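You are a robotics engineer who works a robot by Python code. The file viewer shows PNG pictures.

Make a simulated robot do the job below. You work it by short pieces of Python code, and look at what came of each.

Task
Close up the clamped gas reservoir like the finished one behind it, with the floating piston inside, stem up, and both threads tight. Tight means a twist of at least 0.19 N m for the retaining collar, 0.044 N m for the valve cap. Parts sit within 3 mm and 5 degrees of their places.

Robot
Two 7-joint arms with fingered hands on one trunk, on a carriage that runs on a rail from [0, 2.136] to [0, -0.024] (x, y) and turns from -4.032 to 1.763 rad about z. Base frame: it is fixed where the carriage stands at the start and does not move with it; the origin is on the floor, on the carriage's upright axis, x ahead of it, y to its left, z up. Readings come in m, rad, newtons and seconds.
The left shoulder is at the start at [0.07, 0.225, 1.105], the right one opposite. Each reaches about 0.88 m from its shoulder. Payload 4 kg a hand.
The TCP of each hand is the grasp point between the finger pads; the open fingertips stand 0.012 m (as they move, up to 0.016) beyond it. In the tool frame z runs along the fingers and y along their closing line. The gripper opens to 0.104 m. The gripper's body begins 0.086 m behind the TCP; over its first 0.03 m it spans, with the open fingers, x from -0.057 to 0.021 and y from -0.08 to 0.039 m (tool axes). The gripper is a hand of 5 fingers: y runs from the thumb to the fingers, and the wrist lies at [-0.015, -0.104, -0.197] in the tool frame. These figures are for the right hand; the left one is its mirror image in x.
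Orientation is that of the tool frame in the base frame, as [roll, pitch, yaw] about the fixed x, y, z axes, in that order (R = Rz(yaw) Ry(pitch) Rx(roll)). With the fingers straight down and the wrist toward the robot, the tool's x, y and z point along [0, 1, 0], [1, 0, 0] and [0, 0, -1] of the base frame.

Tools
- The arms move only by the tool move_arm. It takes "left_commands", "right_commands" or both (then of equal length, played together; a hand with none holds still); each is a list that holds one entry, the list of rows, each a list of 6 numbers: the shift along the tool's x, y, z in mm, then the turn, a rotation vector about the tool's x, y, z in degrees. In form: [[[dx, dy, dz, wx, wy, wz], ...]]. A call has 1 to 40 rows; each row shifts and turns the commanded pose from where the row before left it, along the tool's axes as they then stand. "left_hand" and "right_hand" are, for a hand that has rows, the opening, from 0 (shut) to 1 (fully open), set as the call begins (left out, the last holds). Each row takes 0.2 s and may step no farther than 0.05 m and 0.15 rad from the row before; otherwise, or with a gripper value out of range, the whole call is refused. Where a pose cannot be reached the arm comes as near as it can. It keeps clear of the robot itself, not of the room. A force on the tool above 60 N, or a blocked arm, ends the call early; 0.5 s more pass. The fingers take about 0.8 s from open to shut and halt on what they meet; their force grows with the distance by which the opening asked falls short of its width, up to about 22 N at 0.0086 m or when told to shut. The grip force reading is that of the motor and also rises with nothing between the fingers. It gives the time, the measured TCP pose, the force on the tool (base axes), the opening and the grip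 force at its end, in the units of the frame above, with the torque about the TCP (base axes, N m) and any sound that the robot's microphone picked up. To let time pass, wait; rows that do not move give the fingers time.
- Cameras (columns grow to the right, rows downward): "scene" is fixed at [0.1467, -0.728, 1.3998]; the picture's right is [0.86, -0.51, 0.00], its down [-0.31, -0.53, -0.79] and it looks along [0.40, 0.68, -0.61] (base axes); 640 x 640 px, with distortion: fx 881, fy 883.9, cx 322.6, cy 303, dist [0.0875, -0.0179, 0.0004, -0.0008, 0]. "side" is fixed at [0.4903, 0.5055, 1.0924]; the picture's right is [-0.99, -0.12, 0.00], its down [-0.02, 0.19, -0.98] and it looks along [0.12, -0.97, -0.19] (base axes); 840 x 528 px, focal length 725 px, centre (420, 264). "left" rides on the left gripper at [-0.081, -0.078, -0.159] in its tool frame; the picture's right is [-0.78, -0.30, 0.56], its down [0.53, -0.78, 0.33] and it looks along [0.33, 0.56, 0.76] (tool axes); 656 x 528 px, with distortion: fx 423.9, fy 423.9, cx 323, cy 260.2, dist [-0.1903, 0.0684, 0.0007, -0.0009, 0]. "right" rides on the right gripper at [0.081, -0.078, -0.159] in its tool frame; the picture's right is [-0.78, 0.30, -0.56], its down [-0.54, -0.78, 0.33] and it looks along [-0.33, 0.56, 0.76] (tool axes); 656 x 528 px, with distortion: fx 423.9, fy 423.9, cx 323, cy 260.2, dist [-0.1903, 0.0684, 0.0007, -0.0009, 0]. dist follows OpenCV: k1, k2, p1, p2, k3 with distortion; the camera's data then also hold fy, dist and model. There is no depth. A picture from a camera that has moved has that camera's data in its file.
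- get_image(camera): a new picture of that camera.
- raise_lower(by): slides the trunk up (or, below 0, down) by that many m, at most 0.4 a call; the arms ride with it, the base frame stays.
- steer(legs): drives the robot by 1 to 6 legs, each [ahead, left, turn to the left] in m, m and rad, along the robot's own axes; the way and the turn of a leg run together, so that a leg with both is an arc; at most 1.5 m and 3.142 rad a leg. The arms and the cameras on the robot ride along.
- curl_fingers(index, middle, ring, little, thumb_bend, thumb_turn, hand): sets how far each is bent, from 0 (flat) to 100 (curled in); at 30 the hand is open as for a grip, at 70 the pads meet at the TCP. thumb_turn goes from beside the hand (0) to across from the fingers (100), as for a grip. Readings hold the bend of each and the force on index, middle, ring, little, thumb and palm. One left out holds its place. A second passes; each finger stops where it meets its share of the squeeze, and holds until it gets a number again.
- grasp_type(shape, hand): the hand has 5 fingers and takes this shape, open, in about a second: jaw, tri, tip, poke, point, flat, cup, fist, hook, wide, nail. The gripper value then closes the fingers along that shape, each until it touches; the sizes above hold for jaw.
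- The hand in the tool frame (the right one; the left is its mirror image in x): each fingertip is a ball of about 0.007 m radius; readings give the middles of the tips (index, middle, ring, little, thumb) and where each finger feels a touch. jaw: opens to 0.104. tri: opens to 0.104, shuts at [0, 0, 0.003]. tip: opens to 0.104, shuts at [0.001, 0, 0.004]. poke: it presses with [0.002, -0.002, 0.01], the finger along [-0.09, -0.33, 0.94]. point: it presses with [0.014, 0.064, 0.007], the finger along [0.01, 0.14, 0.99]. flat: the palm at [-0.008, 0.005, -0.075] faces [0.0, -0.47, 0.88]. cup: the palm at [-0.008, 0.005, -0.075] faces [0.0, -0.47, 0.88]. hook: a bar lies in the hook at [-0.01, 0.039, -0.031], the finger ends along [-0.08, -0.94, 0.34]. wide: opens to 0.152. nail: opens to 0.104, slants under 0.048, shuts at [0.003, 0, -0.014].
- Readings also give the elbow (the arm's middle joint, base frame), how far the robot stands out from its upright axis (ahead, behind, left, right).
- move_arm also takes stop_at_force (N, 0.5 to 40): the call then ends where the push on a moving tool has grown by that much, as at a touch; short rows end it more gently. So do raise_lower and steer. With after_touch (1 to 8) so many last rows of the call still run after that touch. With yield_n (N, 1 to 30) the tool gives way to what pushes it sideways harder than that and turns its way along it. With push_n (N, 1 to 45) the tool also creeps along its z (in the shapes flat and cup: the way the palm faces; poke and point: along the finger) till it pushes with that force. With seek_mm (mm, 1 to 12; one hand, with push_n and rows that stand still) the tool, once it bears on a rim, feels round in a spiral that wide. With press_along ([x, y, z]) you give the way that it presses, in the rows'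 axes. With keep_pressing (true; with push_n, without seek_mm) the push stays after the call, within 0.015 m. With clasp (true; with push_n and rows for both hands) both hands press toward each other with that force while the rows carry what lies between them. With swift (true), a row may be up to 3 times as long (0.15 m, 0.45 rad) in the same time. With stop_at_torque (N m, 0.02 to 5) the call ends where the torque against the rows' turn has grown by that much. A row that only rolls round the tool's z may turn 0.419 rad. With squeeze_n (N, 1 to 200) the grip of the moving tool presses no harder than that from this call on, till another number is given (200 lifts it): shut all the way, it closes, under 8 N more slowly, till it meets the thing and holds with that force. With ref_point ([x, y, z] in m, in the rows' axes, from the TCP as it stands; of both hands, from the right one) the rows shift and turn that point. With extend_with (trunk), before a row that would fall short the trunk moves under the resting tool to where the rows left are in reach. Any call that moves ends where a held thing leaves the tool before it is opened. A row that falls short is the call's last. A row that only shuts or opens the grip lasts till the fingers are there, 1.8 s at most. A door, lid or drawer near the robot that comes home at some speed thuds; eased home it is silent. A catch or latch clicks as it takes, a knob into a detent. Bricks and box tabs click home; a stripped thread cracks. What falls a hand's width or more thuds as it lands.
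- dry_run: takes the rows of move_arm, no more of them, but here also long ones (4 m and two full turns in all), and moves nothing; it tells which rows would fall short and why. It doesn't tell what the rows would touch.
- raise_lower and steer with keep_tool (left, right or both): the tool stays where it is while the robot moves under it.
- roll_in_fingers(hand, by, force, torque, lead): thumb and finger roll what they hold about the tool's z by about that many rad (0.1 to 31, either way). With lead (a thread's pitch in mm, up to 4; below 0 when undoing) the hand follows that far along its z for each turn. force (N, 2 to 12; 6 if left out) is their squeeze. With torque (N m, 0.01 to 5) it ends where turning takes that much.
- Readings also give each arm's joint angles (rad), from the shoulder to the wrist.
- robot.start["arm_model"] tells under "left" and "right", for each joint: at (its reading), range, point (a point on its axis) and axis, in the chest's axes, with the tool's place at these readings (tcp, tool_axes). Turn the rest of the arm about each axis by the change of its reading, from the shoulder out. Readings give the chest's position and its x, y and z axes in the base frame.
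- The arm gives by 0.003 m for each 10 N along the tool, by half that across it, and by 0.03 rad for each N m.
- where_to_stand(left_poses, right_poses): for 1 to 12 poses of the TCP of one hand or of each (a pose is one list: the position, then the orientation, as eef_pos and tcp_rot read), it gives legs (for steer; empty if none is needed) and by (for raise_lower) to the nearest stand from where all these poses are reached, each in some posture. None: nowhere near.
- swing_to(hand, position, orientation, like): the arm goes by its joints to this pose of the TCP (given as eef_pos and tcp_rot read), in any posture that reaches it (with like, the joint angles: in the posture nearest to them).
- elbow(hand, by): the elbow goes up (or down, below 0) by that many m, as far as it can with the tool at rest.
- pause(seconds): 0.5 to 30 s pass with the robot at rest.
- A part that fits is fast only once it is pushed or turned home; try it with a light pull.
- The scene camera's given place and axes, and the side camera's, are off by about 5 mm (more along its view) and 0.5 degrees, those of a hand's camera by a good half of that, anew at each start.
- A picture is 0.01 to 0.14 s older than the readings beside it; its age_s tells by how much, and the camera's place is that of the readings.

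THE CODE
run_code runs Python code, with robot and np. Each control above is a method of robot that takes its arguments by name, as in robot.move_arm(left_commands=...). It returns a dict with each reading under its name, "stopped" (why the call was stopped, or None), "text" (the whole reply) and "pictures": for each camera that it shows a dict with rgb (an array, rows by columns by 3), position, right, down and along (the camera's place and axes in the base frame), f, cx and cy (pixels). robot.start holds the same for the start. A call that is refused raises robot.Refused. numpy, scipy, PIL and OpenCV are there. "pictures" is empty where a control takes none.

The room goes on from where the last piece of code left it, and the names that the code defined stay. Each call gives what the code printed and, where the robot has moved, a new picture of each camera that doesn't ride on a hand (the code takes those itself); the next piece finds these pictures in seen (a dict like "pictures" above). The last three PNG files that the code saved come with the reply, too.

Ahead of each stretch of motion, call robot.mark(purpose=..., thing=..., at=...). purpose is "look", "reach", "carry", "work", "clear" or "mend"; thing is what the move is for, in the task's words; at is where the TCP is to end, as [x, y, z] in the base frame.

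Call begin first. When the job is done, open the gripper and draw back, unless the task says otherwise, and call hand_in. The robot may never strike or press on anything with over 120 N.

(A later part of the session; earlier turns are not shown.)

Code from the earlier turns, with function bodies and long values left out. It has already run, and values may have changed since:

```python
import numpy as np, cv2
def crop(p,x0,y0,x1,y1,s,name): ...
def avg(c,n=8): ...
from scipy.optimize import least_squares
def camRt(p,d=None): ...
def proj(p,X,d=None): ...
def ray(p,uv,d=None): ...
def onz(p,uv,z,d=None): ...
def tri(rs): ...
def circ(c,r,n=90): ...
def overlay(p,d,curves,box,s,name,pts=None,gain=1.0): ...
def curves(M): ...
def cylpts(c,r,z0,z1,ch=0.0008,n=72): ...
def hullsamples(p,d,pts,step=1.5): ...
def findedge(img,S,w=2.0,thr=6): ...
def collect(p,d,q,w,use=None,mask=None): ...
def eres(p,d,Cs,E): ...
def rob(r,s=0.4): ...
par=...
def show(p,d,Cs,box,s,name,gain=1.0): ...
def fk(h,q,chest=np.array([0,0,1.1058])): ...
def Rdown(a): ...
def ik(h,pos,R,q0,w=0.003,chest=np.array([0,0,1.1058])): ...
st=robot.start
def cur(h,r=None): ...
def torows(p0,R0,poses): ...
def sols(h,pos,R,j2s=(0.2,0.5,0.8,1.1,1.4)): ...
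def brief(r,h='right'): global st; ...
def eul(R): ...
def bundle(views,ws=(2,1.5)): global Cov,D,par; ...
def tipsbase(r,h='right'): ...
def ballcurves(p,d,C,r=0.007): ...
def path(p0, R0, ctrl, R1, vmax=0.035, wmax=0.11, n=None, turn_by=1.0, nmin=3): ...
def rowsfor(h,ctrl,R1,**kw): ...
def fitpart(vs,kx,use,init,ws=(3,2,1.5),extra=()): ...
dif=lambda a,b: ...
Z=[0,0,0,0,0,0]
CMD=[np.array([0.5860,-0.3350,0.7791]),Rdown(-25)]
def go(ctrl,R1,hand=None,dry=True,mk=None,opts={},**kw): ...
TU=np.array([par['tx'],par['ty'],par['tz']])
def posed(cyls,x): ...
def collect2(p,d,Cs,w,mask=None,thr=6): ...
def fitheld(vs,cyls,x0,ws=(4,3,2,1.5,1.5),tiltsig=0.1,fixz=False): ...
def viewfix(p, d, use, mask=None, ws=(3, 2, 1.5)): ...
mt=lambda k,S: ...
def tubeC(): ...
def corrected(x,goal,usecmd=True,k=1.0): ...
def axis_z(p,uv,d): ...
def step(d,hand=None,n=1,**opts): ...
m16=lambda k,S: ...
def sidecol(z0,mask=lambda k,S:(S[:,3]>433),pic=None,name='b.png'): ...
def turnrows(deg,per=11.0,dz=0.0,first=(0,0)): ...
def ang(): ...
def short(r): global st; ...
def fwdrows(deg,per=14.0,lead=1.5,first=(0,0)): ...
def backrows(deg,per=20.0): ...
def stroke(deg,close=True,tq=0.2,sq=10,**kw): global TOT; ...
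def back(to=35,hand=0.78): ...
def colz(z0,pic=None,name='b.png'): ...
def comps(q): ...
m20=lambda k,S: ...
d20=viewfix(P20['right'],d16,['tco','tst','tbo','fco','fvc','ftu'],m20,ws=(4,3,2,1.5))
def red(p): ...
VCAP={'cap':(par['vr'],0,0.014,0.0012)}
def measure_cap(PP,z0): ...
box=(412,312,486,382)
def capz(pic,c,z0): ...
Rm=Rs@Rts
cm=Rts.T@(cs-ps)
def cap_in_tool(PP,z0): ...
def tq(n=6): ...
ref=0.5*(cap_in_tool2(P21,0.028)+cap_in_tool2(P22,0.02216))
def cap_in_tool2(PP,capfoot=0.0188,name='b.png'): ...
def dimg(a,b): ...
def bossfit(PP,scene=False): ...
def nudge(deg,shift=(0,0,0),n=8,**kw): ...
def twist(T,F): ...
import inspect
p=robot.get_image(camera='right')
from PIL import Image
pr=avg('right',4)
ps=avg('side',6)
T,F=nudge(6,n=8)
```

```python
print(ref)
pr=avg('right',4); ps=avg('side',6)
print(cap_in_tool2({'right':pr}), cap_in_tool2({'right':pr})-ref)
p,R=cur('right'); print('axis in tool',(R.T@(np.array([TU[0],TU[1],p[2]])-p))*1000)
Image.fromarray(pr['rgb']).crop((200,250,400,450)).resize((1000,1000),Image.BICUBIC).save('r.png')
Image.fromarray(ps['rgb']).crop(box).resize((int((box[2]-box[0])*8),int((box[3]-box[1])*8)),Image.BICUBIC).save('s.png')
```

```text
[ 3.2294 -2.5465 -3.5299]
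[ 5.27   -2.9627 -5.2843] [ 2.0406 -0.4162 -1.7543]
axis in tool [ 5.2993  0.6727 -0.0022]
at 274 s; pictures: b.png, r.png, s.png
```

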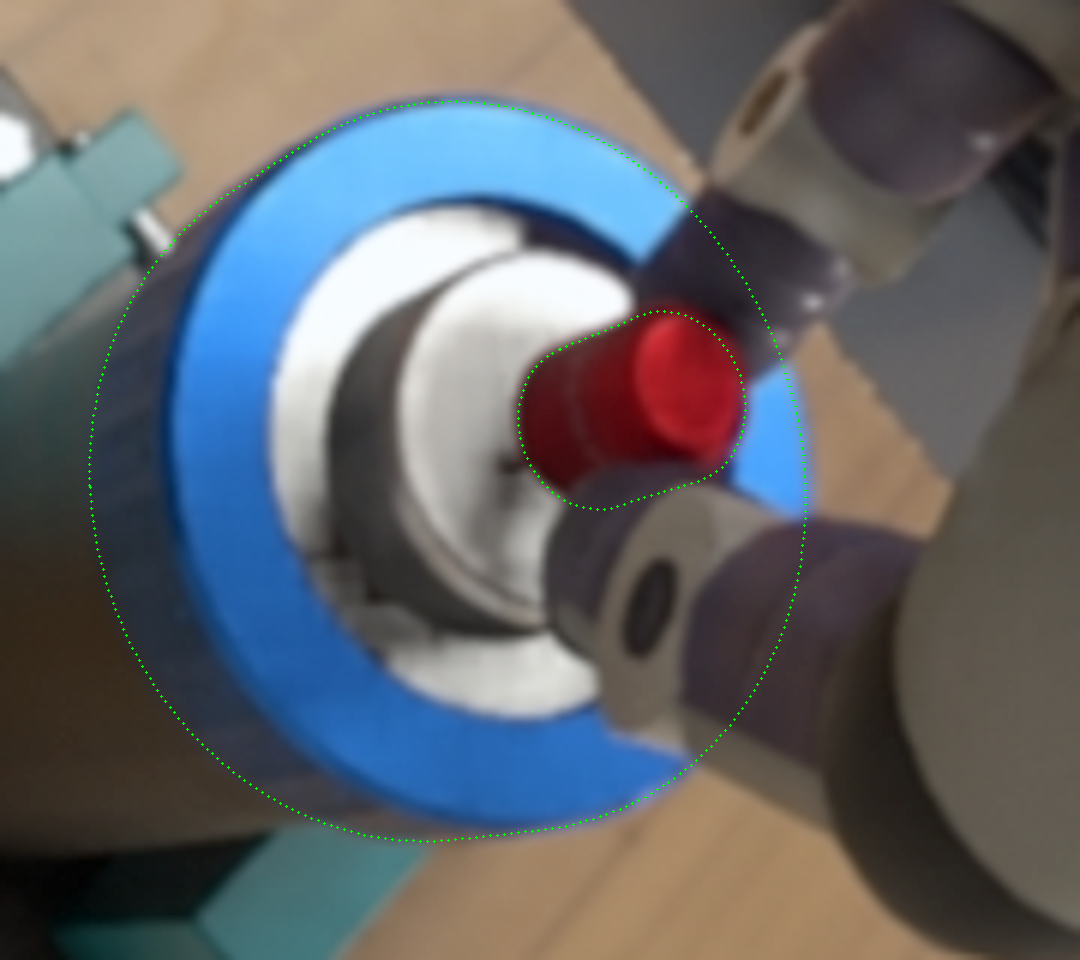

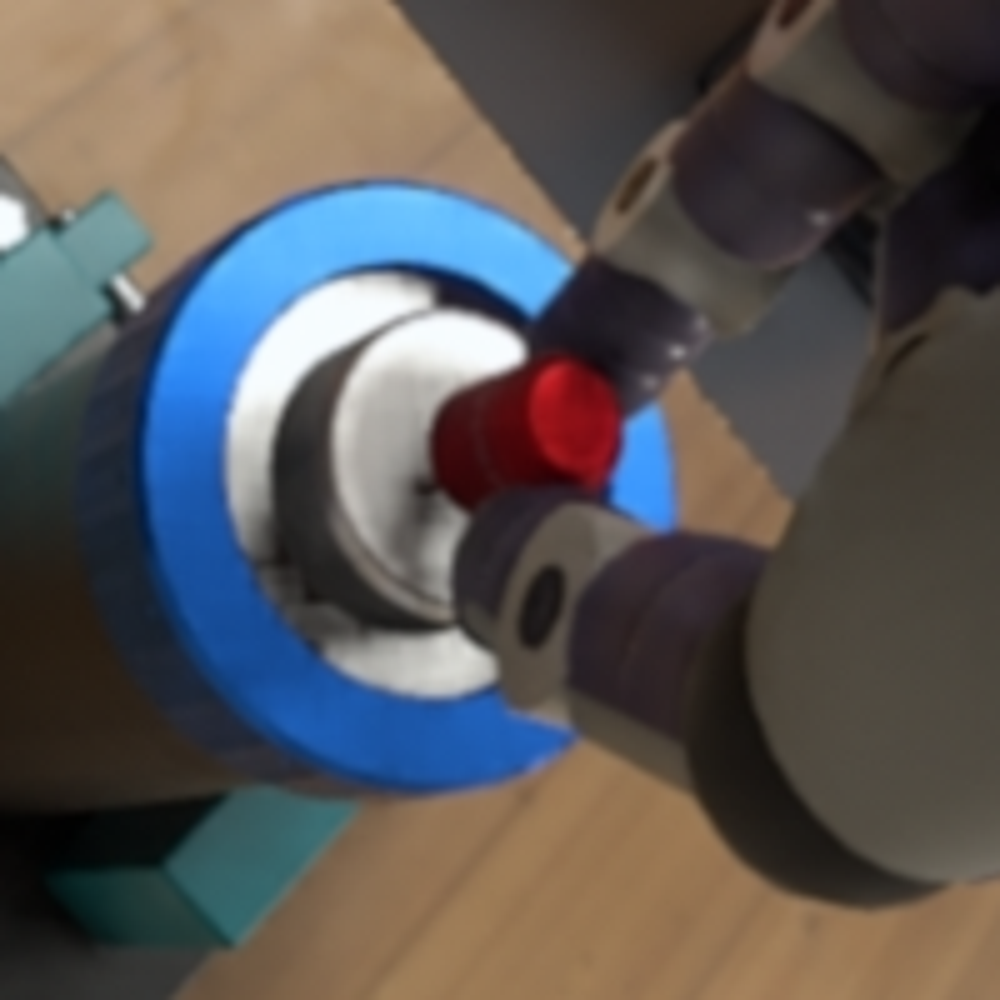

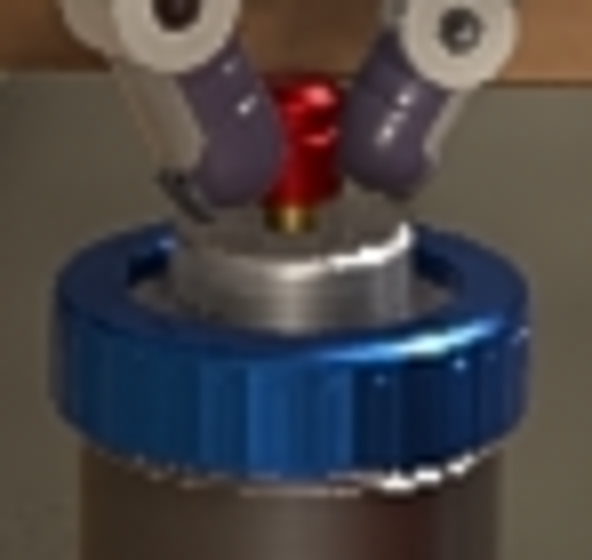

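```python
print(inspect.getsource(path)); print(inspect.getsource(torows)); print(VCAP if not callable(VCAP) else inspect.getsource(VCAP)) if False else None
CMD[:]=cur('right')
p0,R0=CMD
tgt=np.array([TU[0],TU[1],0.923])
p1=p0+[0,0,0.004]
poses=[(p0,R0),(p0,R0),(p1,R0)]+path(p1,R0,[p0+[0,0,0.018],tgt],Rdown(-90))
rr=torows(p0,R0,poses)
print(np.round(rr[0],1))
d=robot.dry_run(right_commands=rr); print(d['text'][:400])
```

```text
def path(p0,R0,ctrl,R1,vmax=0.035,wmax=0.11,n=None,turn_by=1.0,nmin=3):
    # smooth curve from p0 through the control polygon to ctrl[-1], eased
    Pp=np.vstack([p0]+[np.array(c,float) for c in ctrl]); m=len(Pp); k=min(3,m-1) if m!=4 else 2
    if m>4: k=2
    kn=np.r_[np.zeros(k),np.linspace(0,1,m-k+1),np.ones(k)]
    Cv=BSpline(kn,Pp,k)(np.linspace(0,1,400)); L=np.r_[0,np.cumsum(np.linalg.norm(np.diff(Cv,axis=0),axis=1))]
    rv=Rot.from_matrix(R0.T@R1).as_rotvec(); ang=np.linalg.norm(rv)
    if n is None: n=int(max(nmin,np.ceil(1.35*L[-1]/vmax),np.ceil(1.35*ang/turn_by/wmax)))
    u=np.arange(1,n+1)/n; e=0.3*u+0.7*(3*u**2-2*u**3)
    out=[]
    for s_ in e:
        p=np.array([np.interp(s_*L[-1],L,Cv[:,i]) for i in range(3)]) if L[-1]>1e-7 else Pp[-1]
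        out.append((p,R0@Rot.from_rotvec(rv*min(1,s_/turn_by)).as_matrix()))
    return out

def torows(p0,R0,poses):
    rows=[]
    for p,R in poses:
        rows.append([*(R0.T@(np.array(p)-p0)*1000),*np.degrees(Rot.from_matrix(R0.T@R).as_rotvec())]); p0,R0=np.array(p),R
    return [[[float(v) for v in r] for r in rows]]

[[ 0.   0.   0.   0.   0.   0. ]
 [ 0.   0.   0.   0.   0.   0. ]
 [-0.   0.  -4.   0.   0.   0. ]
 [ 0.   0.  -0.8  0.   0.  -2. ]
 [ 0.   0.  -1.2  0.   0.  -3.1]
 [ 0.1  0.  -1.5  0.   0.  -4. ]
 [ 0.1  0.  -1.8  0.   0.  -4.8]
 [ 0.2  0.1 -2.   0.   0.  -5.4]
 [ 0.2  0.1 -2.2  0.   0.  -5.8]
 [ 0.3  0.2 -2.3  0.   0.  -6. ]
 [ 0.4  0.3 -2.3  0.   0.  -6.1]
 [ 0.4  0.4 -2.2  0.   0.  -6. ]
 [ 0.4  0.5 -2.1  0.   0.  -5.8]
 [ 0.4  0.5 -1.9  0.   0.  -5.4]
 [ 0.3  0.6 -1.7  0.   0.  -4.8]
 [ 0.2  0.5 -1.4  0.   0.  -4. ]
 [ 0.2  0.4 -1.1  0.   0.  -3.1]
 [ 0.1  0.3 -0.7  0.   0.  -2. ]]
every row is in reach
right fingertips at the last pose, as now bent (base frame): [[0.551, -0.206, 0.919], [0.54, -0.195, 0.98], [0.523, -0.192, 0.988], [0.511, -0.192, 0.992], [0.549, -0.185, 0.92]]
at 274 s; pictures: scene, side
```

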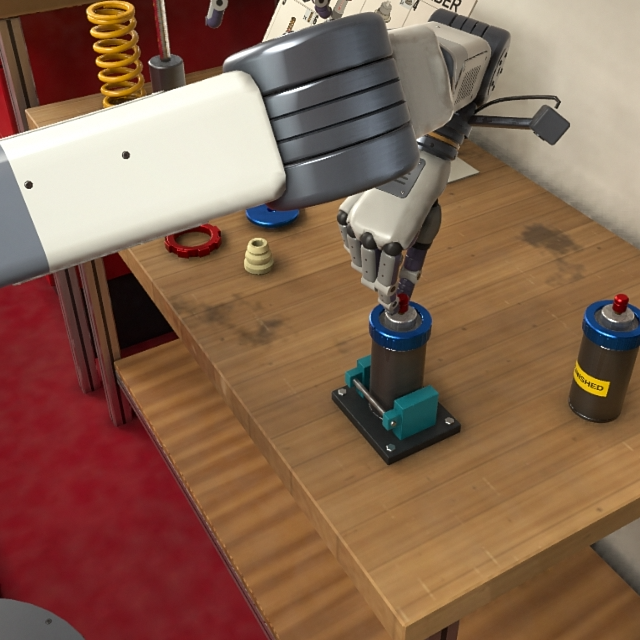

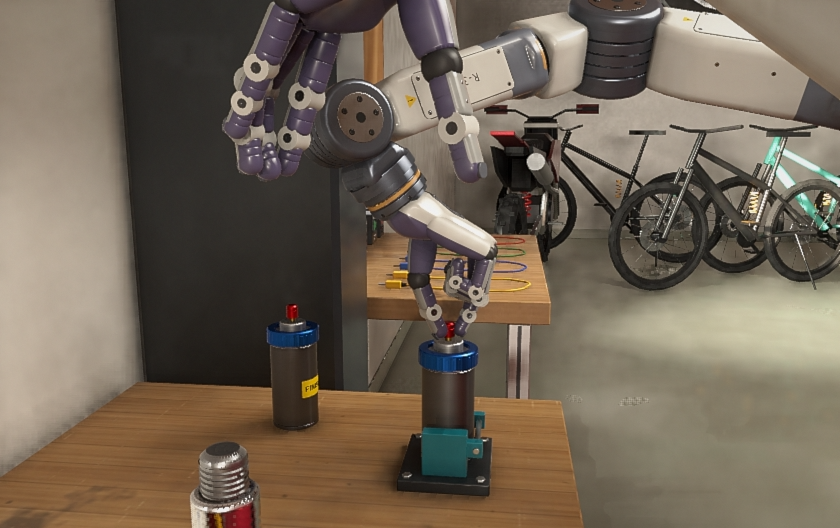

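```python
robot.mark(purpose='reach',thing='valve cap',at=[round(float(v),4) for v in tgt])
r=robot.move_arm(right_commands=rr,right_hand=0.3); CMD[:]=poses[-1]; brief(r)
r=robot.grasp_type(shape='tri',hand='right'); brief(r)
pr=avg('right',4); ps=avg('side',6)
Image.fromarray(pr['rgb']).resize((1312,1056),Image.BICUBIC).save('r.png')
Image.fromarray(ps['rgb']).crop(box).resize((int((box[2]-box[0])*8),int((box[3]-box[1])*8)),Image.BICUBIC).save('s.png')
print(VCAP)
```

```text
t 279.6 stopped None pos [ 0.5488 -0.1968  0.9218] a -90.2 z [ 0.01  -0.001 -1.   ]
 F [-0.3, -0.6, -0.3] T [0.03, 0.01, 0.0] open 0.0315 grip 0.0 ff [0.0, 0.1, 0.0, 0.0, 0.1, 0.0]
 tips [[-0.0004, 0.0225, 0.0043], [-0.0084, -0.0026, -0.0481], [-0.0256, -0.0072, -0.0551], [-0.0371, -0.0086, -0.0622], [0.0009, -0.0242, 0.0033]] bend [57.0, 93.0, 95.0, 96.0, 57.0, 100.0]
 q [1.991, 0.407, -2.115, 1.635, -1.499, 1.772, -0.489] elb [0.3641, -0.342, 1.2257] chest [-0.0012, -0.0001, 1.1071]
 extra {"right joints allow a turn about the tool's z of": [3.84, -2.269]}
t 280.5 stopped None pos [ 0.5488 -0.1966  0.9217] a -90.2 z [ 0.01  -0.001 -1.   ]
 F [-0.2, 0.6, 0.2] T [-0.01, -0.03, -0.01] open 0.0922 grip 0.1 ff [0.0, 0.0, 0.0, 0.1, 0.0, 0.0]
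 tips [[0.0078, 0.057, 0.0027], [-0.0096, 0.0509, 0.0037], [-0.0256, -0.0072, -0.0551], [-0.0371, -0.0086, -0.0622], [0.0004, -0.0582, 0.0021]] bend [32.0, 36.0, 95.0, 96.0, 35.0, 98.0]
 q [1.991, 0.407, -2.115, 1.634, -1.499, 1.772, -0.489] elb [0.3684, -0.3449, 1.2256] chest [-0.0011, -0.0001, 1.1071]
{'cap': (np.float64(0.00636661704160305), 0, 0.014, 0.0012)}
at 283 s; pictures: scene, side, r.png, s.png
```

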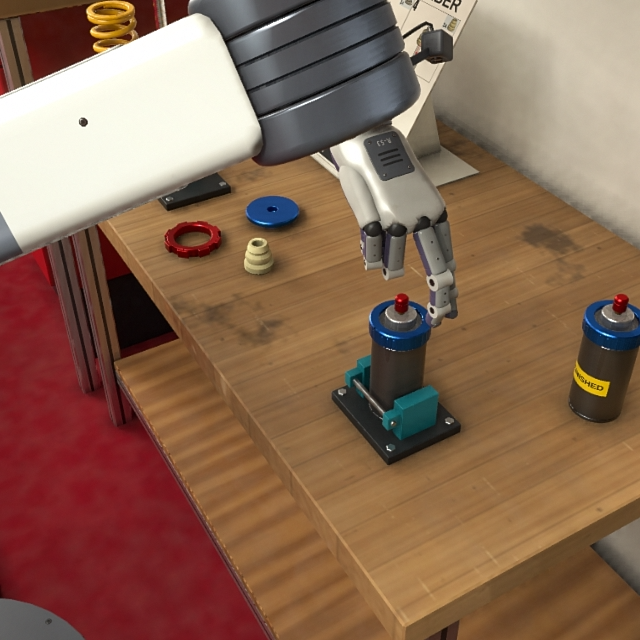

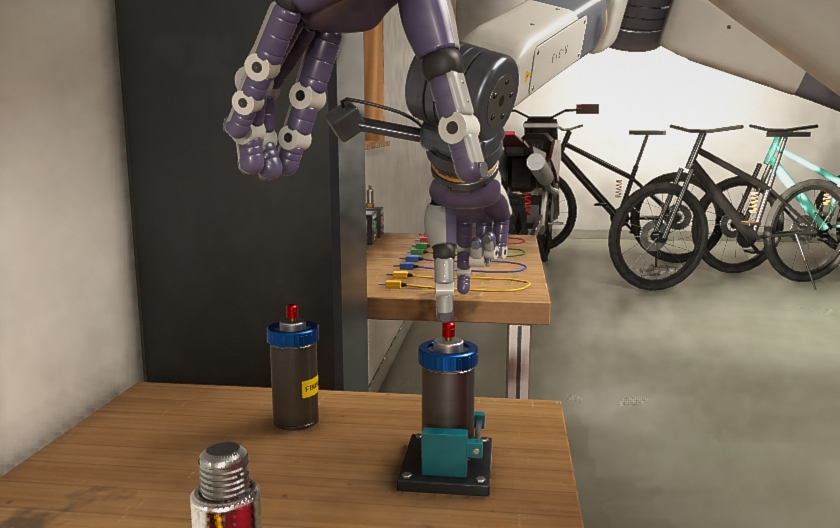

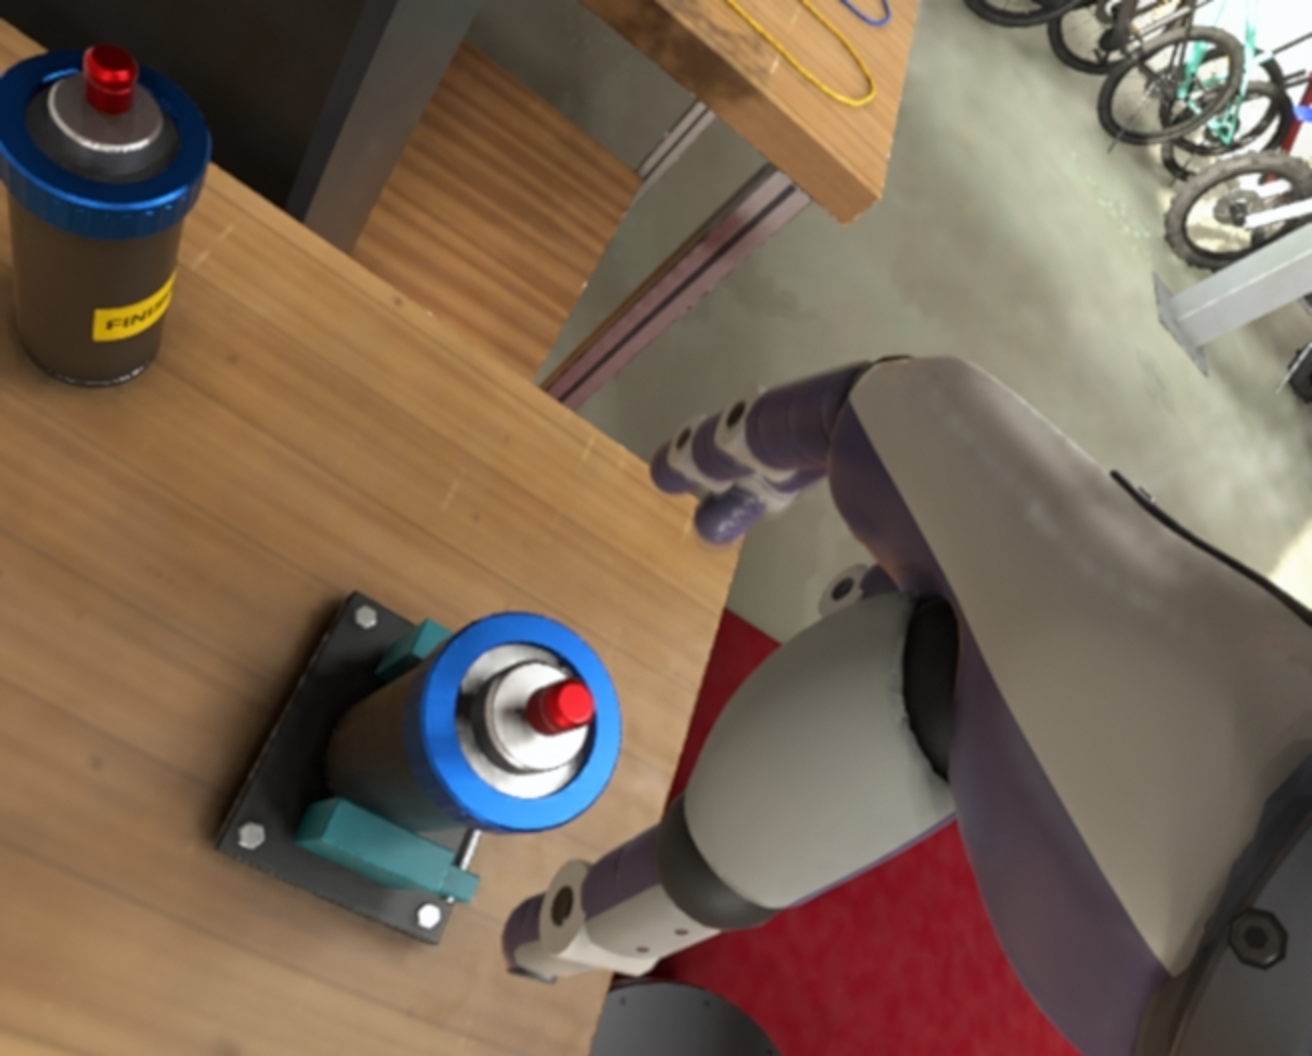

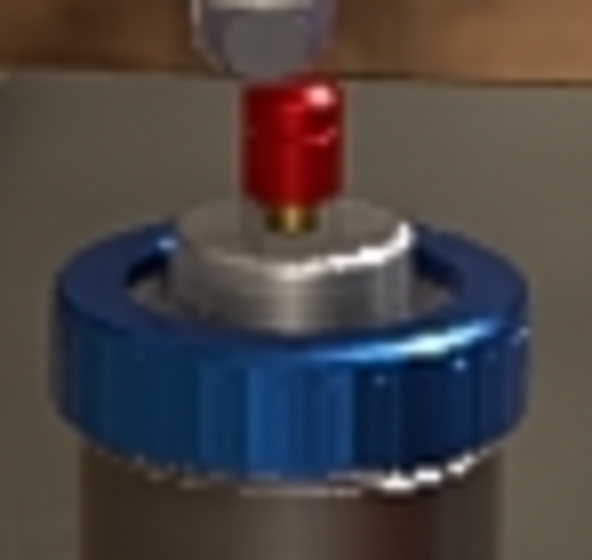

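```python
def cap_in_tool3(p,capfoot=0.0188,name='b.png',free=True):
    pr=red(p)
    Cs={'tco':comps(par)['tco'],'cap':posed(VCAP,np.r_[TU+[0,0.0003,capfoot],0,0])['cap']}
    d=np.array(d20)
    sub=pr['rgb'][300:390,245:350,0]>150; ys,xs=np.nonzero(sub); umin,vmin=xs.min()+245-.5,ys.min()+300-.5
    uv=proj(p,Cs['cap'],d); d[0]+=(uv[:,0].min()-umin)*0.00044; d[1]+=(uv[:,1].min()-vmin)*0.00044; d0=d.copy()
    mk=lambda k,S:S[:,3]<1e9
    for w in (3,2,1.5,1.5):
        E1=collect2(p,d,{'tco':Cs['tco']},w,mk); E2=collect2(pr,d,{'cap':Cs['cap']},w,mk)
        s=least_squares(lambda e:np.r_[0.5*rob(eres(p,e,Cs,E1),0.6),0.7*rob(eres(pr,e,Cs,E2),0.6),(e-d0)/np.array([.002]*3+[.002]*3)],d,x_scale=0.001); d=s.x
    R1,c1=camRt(p,d)
    show(p,d,Cs,(180,280,360,440),6,name,1.2)
    return (cm+Rm.T@(R1@(TU+[0,0.0003,capfoot+0.014]-c1)))*1000
c=cap_in_tool3(pr); print(c,c-ref)
p,R=cur('right'); print('axis in tool (kin)',(R.T@(TU+[0,0.0003,0.0328]-p))*1000, p, R)
```

```text
[ 2.3273 -4.3345 22.6731] [-0.9021 -1.7881 26.203 ]
axis in tool (kin) [-0.7985 -3.1451 24.1231] [ 0.5488 -0.1966  0.9217] [[ 0.9999 -0.004   0.01  ]
 [-0.004  -1.     -0.0006]
 [ 0.01    0.0006 -0.9999]]
at 283 s; pictures: b.png
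```

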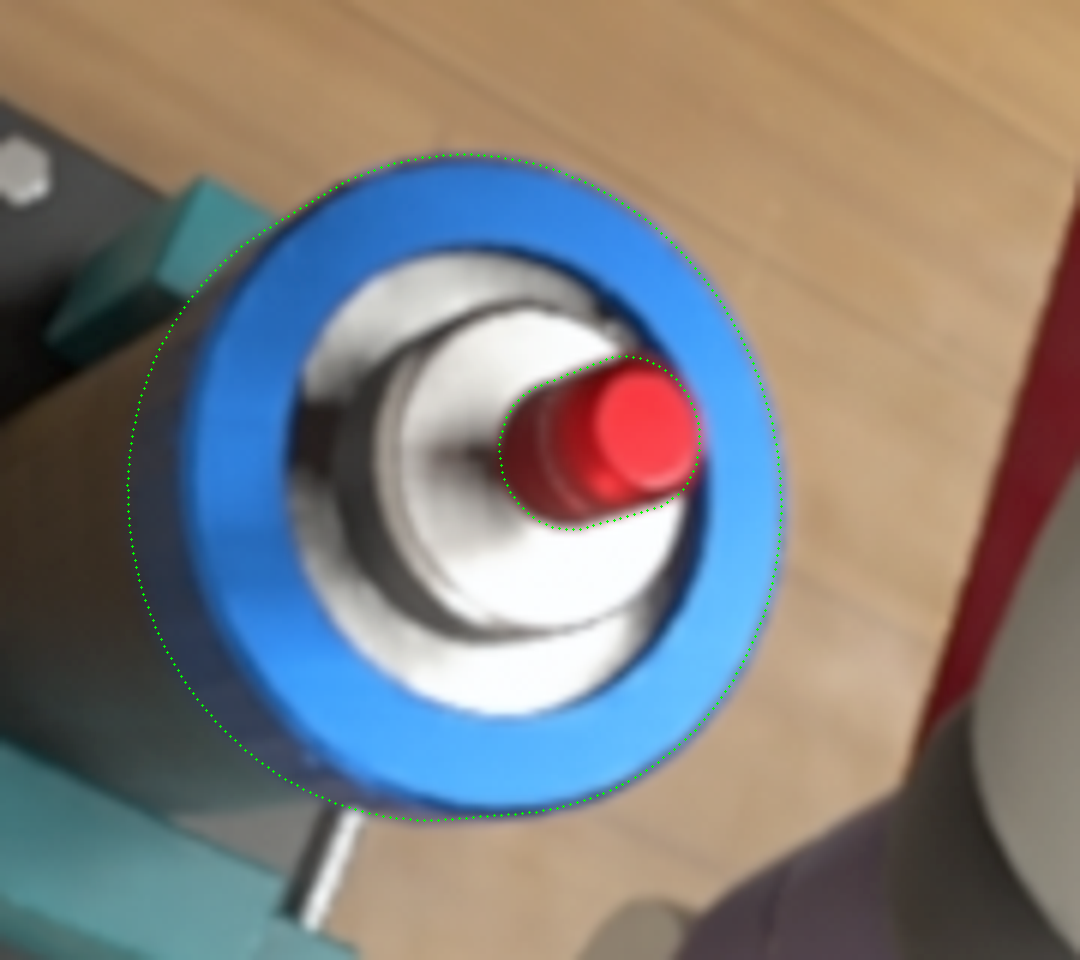

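```python
CMD[:]=cur('right'); p0,R0=CMD
tgt=p0+R0@np.array([0.0012,-0.0032,0.0281])
r=go([p0+R0@np.array([0.0012,-0.0032,0.010]),tgt],R0,hand=0.26,mk=('reach','valve cap'),opts=dict(stop_at_force=4),n=6)
pr=avg('right',4)
c=cap_in_tool2({'right':pr}); print(c,c-ref)
p,R=cur('right'); print('axis in tool (kin)',(R.T@(TU+[0,0.0003,0.0328]-p))*1000)
```

```text
t 286.6 stopped None pos [ 0.5504 -0.1933  0.8934] a -90.2 z [ 0.008 -0.001 -1.   ]
 F [0.7, -0.3, -0.2] T [-0.03, 0.0, 0.0] open 0.0274 grip 0.0 ff [0.0, 0.0, 0.0, 0.1, 0.0, 0.0]
 tips [[0.0091, 0.0204, 0.0034], [-0.0089, 0.0206, 0.0045], [-0.0256, -0.0072, -0.0551], [-0.0371, -0.0086, -0.0622], [0.0, -0.0207, 0.0029]] bend [60.0, 60.0, 95.0, 96.0, 59.0, 100.0]
 q [1.937, 0.391, -2.131, 1.621, -1.531, 1.737, -0.464] elb [0.3718, -0.3386, 1.2067] chest [-0.0011, -0.0001, 1.1071]
 extra {"right joints allow a turn about the tool's z of": [3.84, -2.269]}
[ 0.4558 -2.272  -5.4865] [-2.7736  0.2745 -1.9566]
axis in tool (kin) [-2.1106  0.1781 -4.1852]
at 287 s; pictures: scene, side, b.png
```

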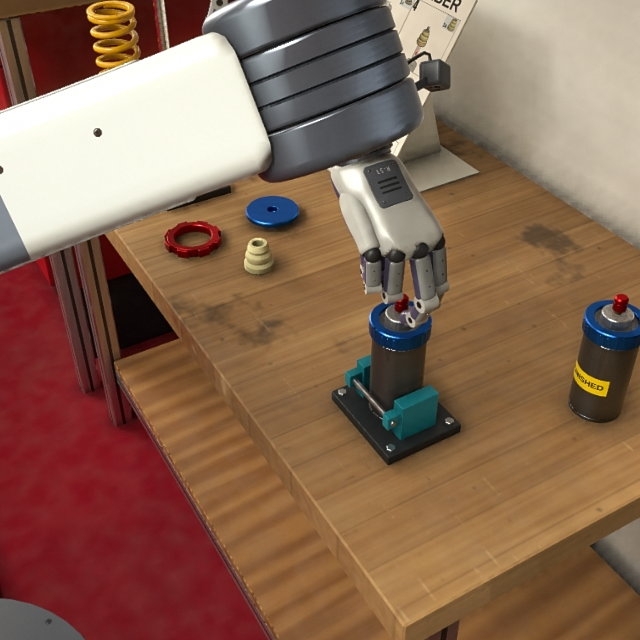

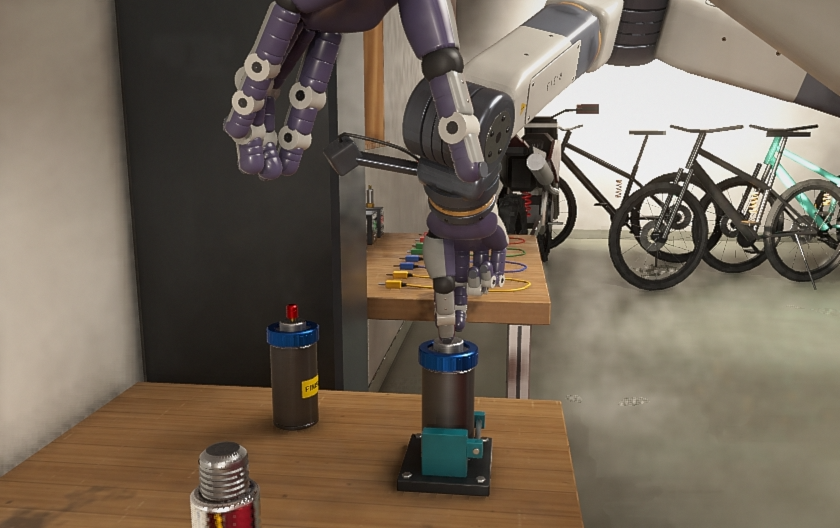

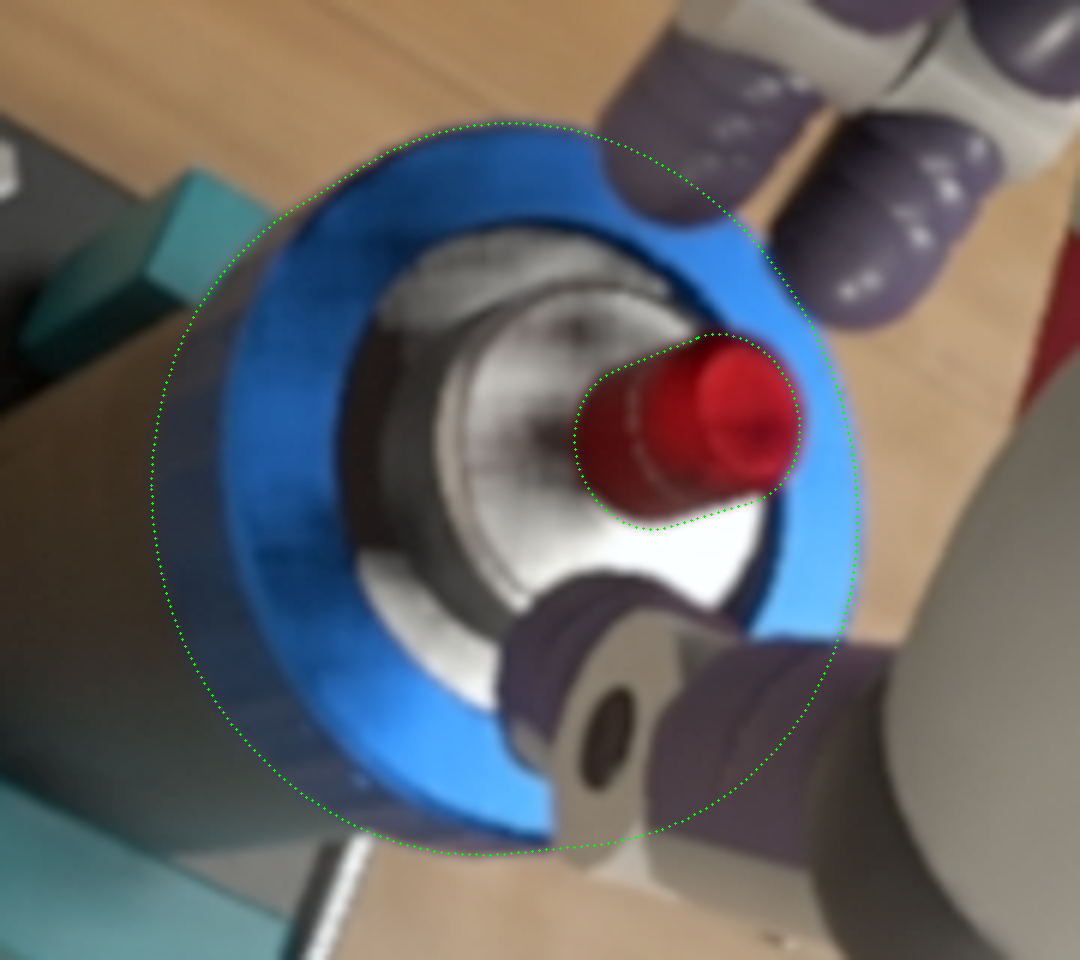

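```python
robot.mark(purpose='reach',thing='valve cap',at=[0.5487,-0.1925,0.8934])
r=robot.move_arm(right_commands=[[[-1.7,-0.8,0,0,0,0]]+[Z]*7],right_hand=0,squeeze_n=7.9); brief(r); print(r['right_touch'],r.get('right_mean force'))
pr=avg('right',4)
c=cap_in_tool2({'right':pr}); print(c,c-ref)
```

```text
t 288.7 stopped None pos [ 0.5483 -0.1927  0.894 ] a -90.2 z [ 0.008 -0.001 -1.   ]
 F [-0.4, -0.3, 0.1] T [0.02, 0.0, -0.03] open 0.005 grip 5.5 ff [3.6, 2.3, 0.0, 0.1, 5.1, 0.0]
 tips [[0.0102, 0.008, 0.0031], [-0.0085, 0.007, 0.0036], [-0.0257, -0.0071, -0.0626], [-0.0357, -0.0073, -0.0676], [0.0004, -0.0126, 0.0021]] bend [68.0, 70.0, 100.0, 100.0, 66.0, 100.0]
 q [1.939, 0.393, -2.129, 1.63, -1.529, 1.737, -0.457] elb [0.3736, -0.3388, 1.2133] chest [-0.001, -0.0001, 1.107]
 extra {'left_mean force': [-0.08, -0.06, 0.11], 'right_mean force': [-0.02, -0.45, 0.03], 'right_touch': [[0.0055, 0.0044, 0.0045], [-0.0042, 0.0043, 0.0026], None, None, [0.001, -0.007, 0.0016]], "right joints allow a turn about the tool's z of": [3.84, -2.269]}
[[0.0055, 0.0044, 0.0045], [-0.0042, 0.0043, 0.0026], None, None, [0.001, -0.007, 0.0016]] [-0.02, -0.45, 0.03]
[ 2.4493 -1.8844 -6.1629] [-0.7801  0.662  -2.6329]
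at 289 s; pictures: scene, side, b.png
```

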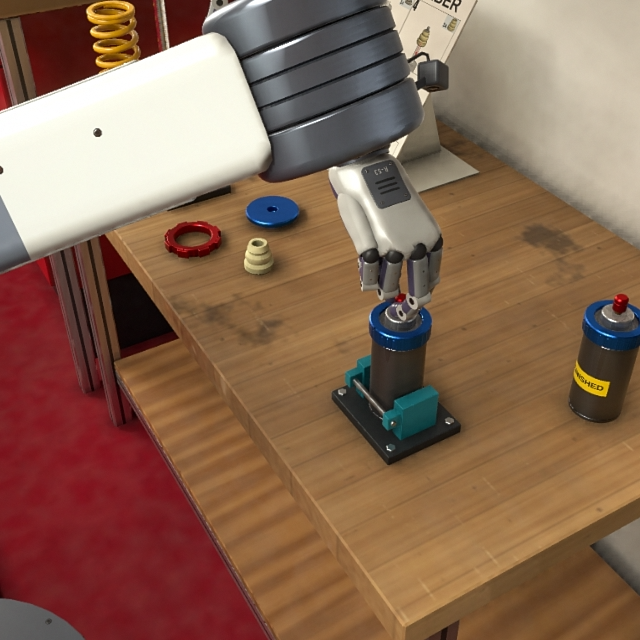

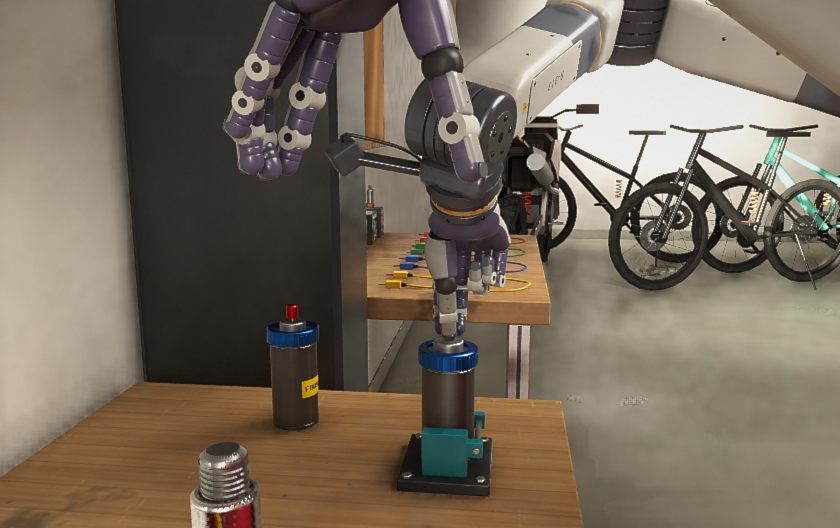

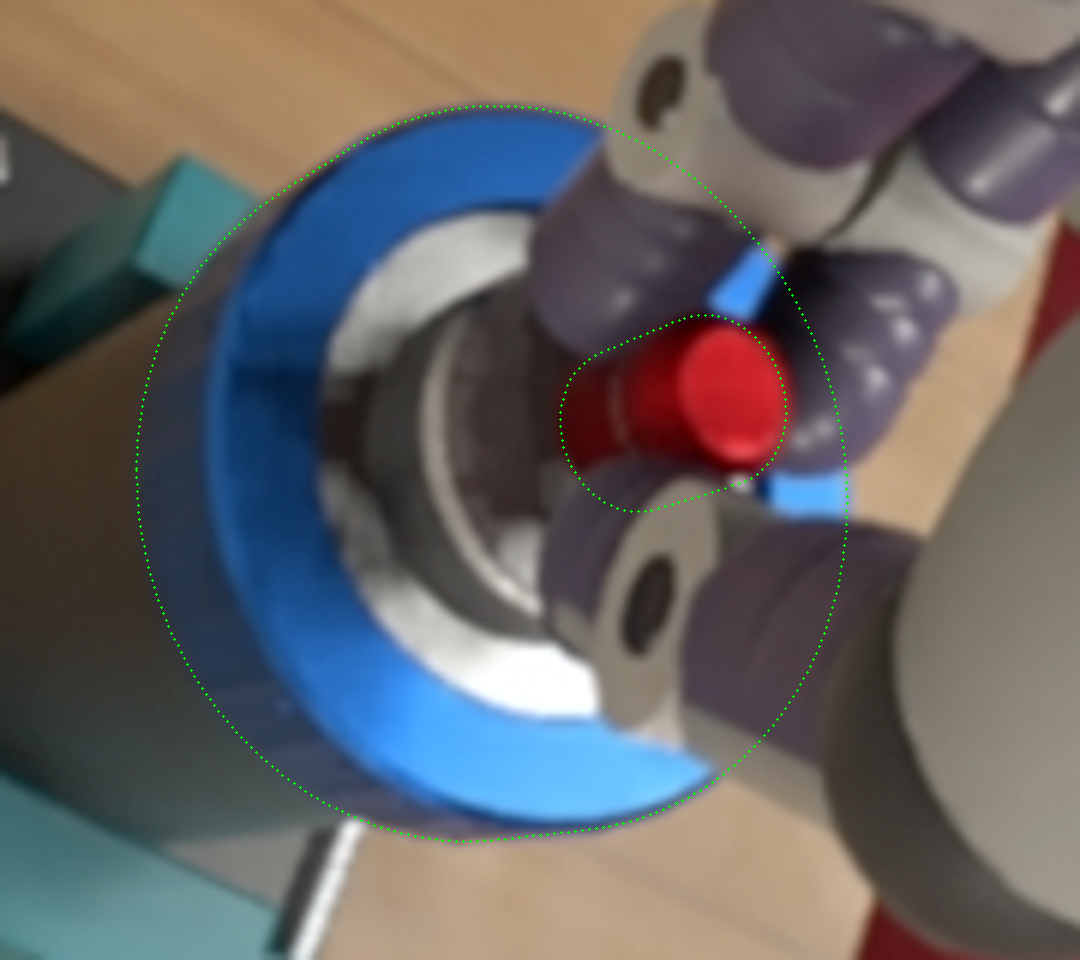

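```python
robot.mark(purpose='work',thing='valve cap',at=[0.5483,-0.1927,0.894])
REF=[0.0006,-0.0002,0]
def twist(T,F):
    Ft=cur('right')[1].T@F; return T[2]+(REF[0]*Ft[1]-REF[1]*Ft[0])
r=robot.move_arm(right_commands=[[Z,Z]+[[0,0,0,0,0,3]]*4],ref_point=REF,stop_at_torque=0.09,squeeze_n=10); brief(r); print(r['right_touch'])
T,F=tq(6); print('twist',twist(T,F),'F tool',(cur('right')[1].T@F).round(1))
```

```text
t 290.4 stopped None pos [ 0.549  -0.1913  0.8928] a -102.3 z [ 0.007 -0.003 -1.   ]
 F [3.9, -0.6, 0.5] T [-0.03, -0.01, 0.02] open 0.0038 grip 8.9 ff [7.0, 1.7, 0.1, 0.0, 6.4, 0.0]
 tips [[0.0102, 0.008, 0.0031], [-0.0095, 0.0067, 0.0029], [-0.0246, -0.004, -0.0658], [-0.038, -0.0052, -0.0713], [-0.0012, -0.0113, 0.0029]] bend [68.0, 70.0, 100.0, 100.0, 67.0, 100.0]
 q [1.909, 0.365, -2.115, 1.531, -1.431, 1.798, -0.326] elb [0.3776, -0.3297, 1.2042] chest [-0.0008, -0.0001, 1.1071]
 extra {'right_touch': [[0.006, 0.0047, 0.0042], [-0.0052, 0.0035, 0.0033], None, None, [0.0006, -0.006, 0.0015]], "right joints allow a turn about the tool's z of": [3.491, -2.443]}
[[0.006, 0.0047, 0.0042], [-0.0052, 0.0035, 0.0033], None, None, [0.0006, -0.006, 0.0015]]
Tz [0.03 0.04 0.   0.02 0.04 0.03] mean T [-0.015 -0.012  0.027] F [ 1.5  1.5 -0. ] []
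twist 0.025798924488007625 F tool [ 1.2 -1.8  0. ]
at 293 s; pictures: scene, side
```

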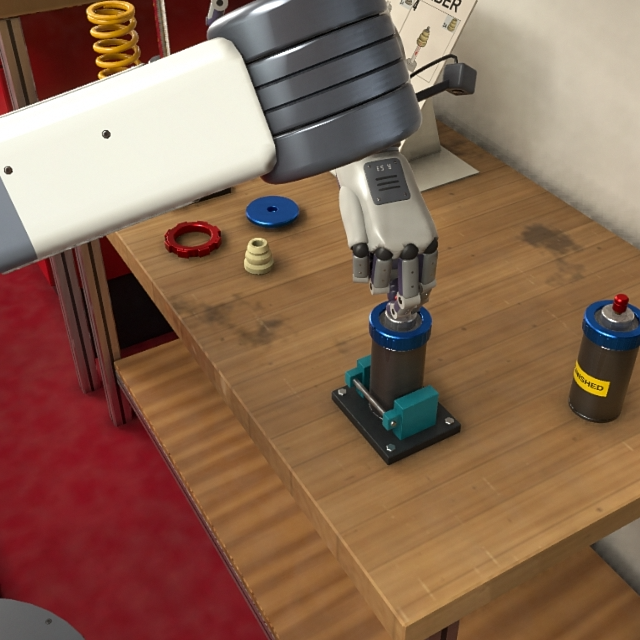

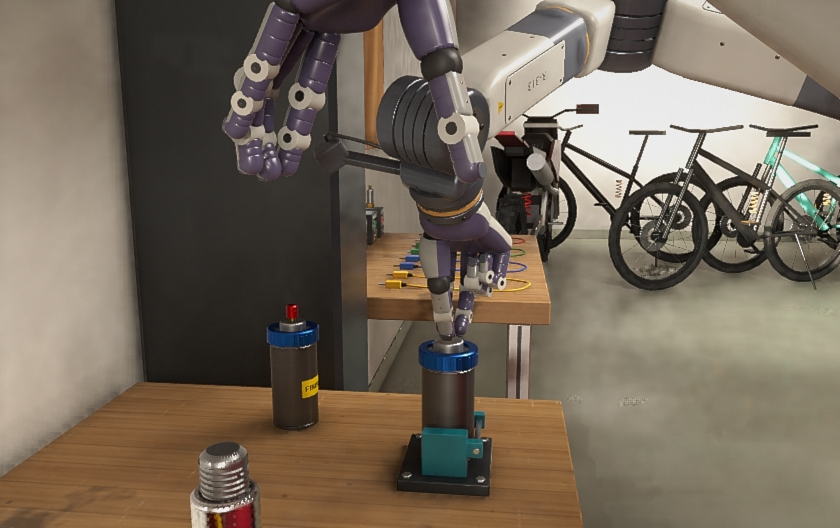

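```python
def nudge(deg,shift=(0,0,0),n=8,**kw):
    k=max(1,int(np.ceil(deg/3)))
    r=robot.move_arm(right_commands=[[[s_/k for s_ in shift]+[0,0,deg/k]]*k],ref_point=REF,stop_at_torque=0.09,**kw); short(r)
    print(' touch',r.get('right_touch'),'tips',[r['right_fingertips'][i] for i in (0,1,4)])
    T=[];F=[]
    for i in range(n):
        r=robot.pause(seconds=0.5); T.append(r['right_wrist_torque']); F.append(r['right_mean force'])
        if 'heard' in r: print('HEARD',r['heard'])
    short(r); print(' touch',r.get('right_touch'),'tips',[r['right_fingertips'][i] for i in (0,1,4)])
    T=np.array(T);F=np.array(F); print('Tz',T[:,2]); T=T.mean(0);F=F.mean(0)
    print('twist',round(twist(T,F),4),'F tool',(cur('right')[1].T@F).round(1)); return T,F
T,F=nudge(10,n=6)
pr=avg('right',4)
c=cap_in_tool2({'right':pr}); print(c,c-ref)
```

```text
t 294.7 stop None pos [ 0.5492 -0.1916  0.8931] a -112.3 F [1.1, 0.9, 0.3] T [0.02, -0.01, 0.0] open 0.0029 ff [9.0, 4.1, 0.0, 0.0, 9.2, 0.0] q [1.887, 0.347, -2.105, 1.45, -1.354, 1.84, -0.216] 
 touch [[0.0056, 0.0039, 0.0047], [-0.0043, 0.0045, 0.0034], None, None, [-0.0005, -0.0059, 0.0027]] tips [[0.0095, 0.0072, 0.0054], [-0.0089, 0.0056, 0.0047], [0.0001, -0.0111, 0.0037]]
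t 297.8 stop None pos [ 0.5492 -0.1916  0.8931] a -112.2 F [1.5, 0.9, -0.1] T [-0.01, -0.04, 0.04] open 0.0029 ff [9.2, 3.8, 0.1, 0.0, 9.4, 0.0] q [1.887, 0.347, -2.105, 1.45, -1.354, 1.84, -0.218] 
 touch [[0.0061, 0.0039, 0.0042], [-0.0047, 0.0034, 0.0035], None, None, [-0.0001, -0.0062, 0.0025]] tips [[0.0095, 0.0072, 0.0054], [-0.0089, 0.0056, 0.0047], [0.0001, -0.0111, 0.0037]]
Tz [0.   0.03 0.02 0.05 0.02 0.04]
twist 0.0259 F tool [ 1.  -1.6 -0. ]
[ 1.8026 -1.4852 -5.1814] [-1.4268  1.0613 -1.6514]
at 298 s; pictures: scene, side, b.png
```

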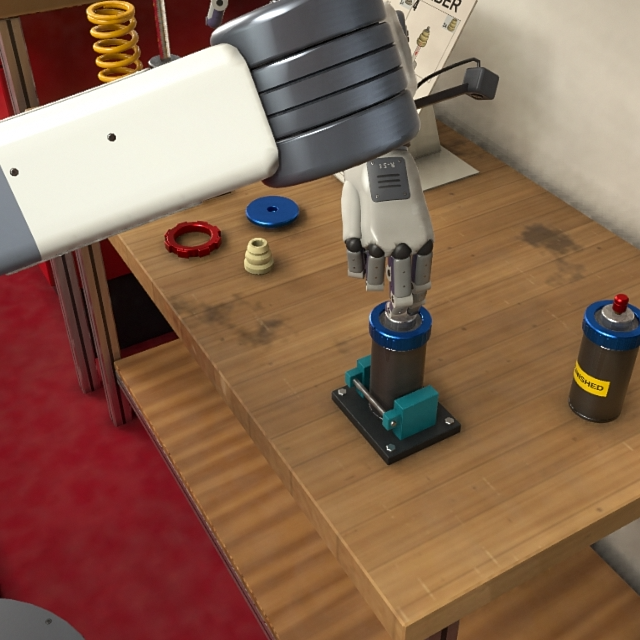

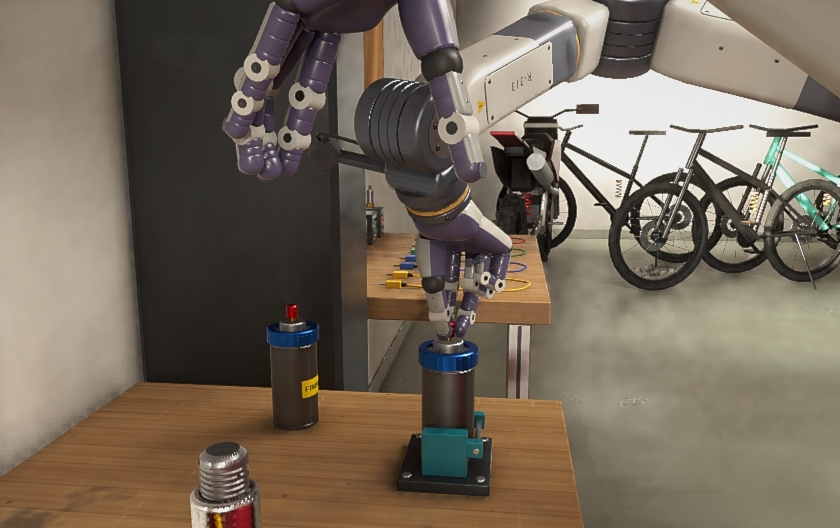

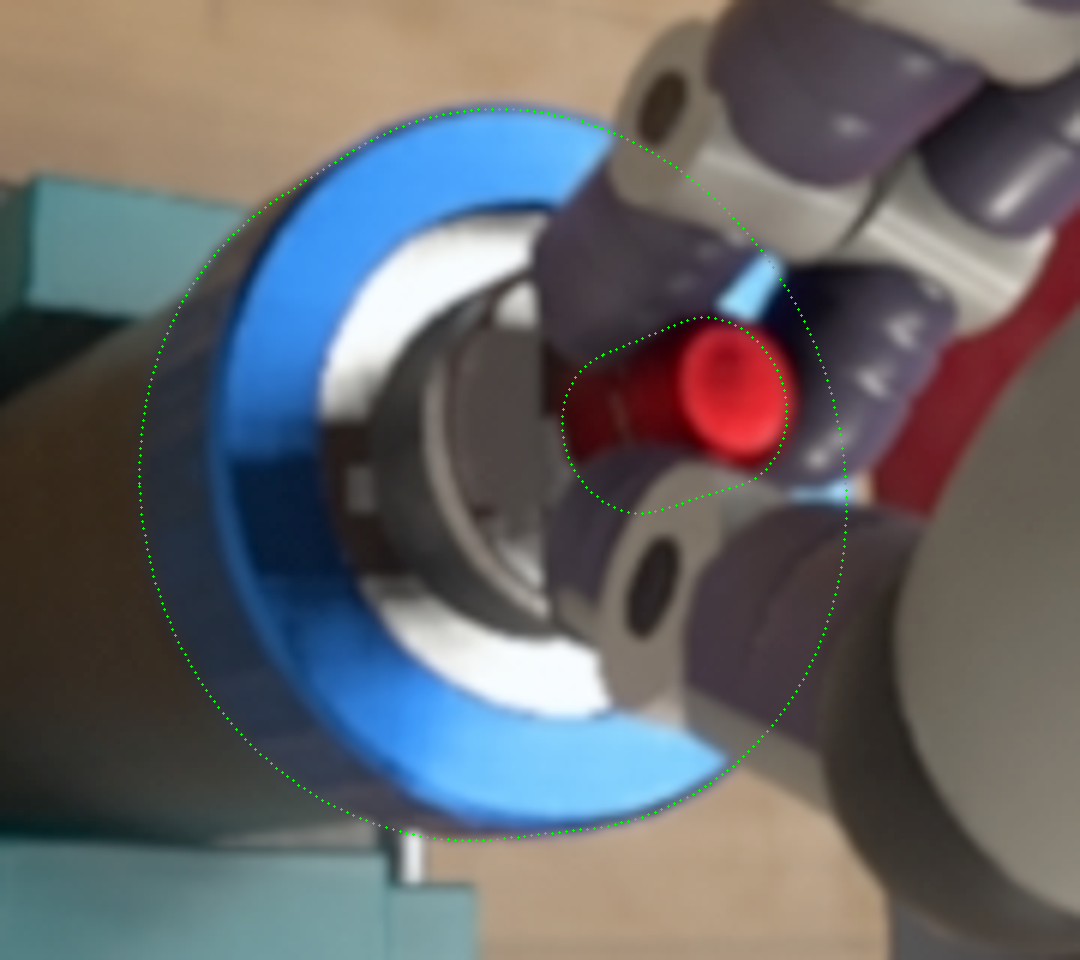

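```python
REF=[0.0003,0.0,0]
T,F=nudge(25,n=8)
pr=avg('right',4)
c=cap_in_tool2({'right':pr}); print(c,c-ref)
```

```text
t 299.8 stop None pos [ 0.5496 -0.1939  0.893 ] a -137.2 F [3.5, -0.4, 0.7] T [0.02, 0.01, 0.06] open 0.0031 ff [10.7, 4.9, 0.1, 0.1, 9.3, 0.1] q [1.84, 0.326, -2.096, 1.262, -1.148, 1.895, 0.058] 
 touch [[0.0057, 0.0045, 0.0028], [-0.0051, 0.0041, 0.0039], None, None, [0.0009, -0.006, 0.0017]] tips [[0.0091, 0.0047, 0.0043], [-0.0083, 0.0068, 0.0039], [0.0004, -0.0119, 0.0028]]
t 303.9 stop None pos [ 0.5493 -0.1938  0.8932] a -137.2 F [3.9, -1.6, -0.3] T [-0.04, 0.0, 0.0] open 0.0032 ff [6.9, 4.4, 0.1, 0.0, 9.3, 0.0] q [1.841, 0.326, -2.096, 1.264, -1.148, 1.895, 0.061] 
 touch [[0.0064, 0.0045, 0.0033], [-0.005, 0.0041, 0.0039], None, None, [-0.0007, -0.0076, 0.0013]] tips [[0.0102, 0.0057, 0.0042], [-0.0079, 0.0072, 0.004], [0.0005, -0.0127, 0.003]]
Tz [ 0.04  0.04  0.02  0.1   0.04  0.01 -0.01  0.  ]
twist 0.0294 F tool [ 3.6 -2.   0.1]
[ 0.797  -1.6323 -4.9238] [-2.4323  0.9142 -1.3939]
at 304 s; pictures: scene, side, b.png
```

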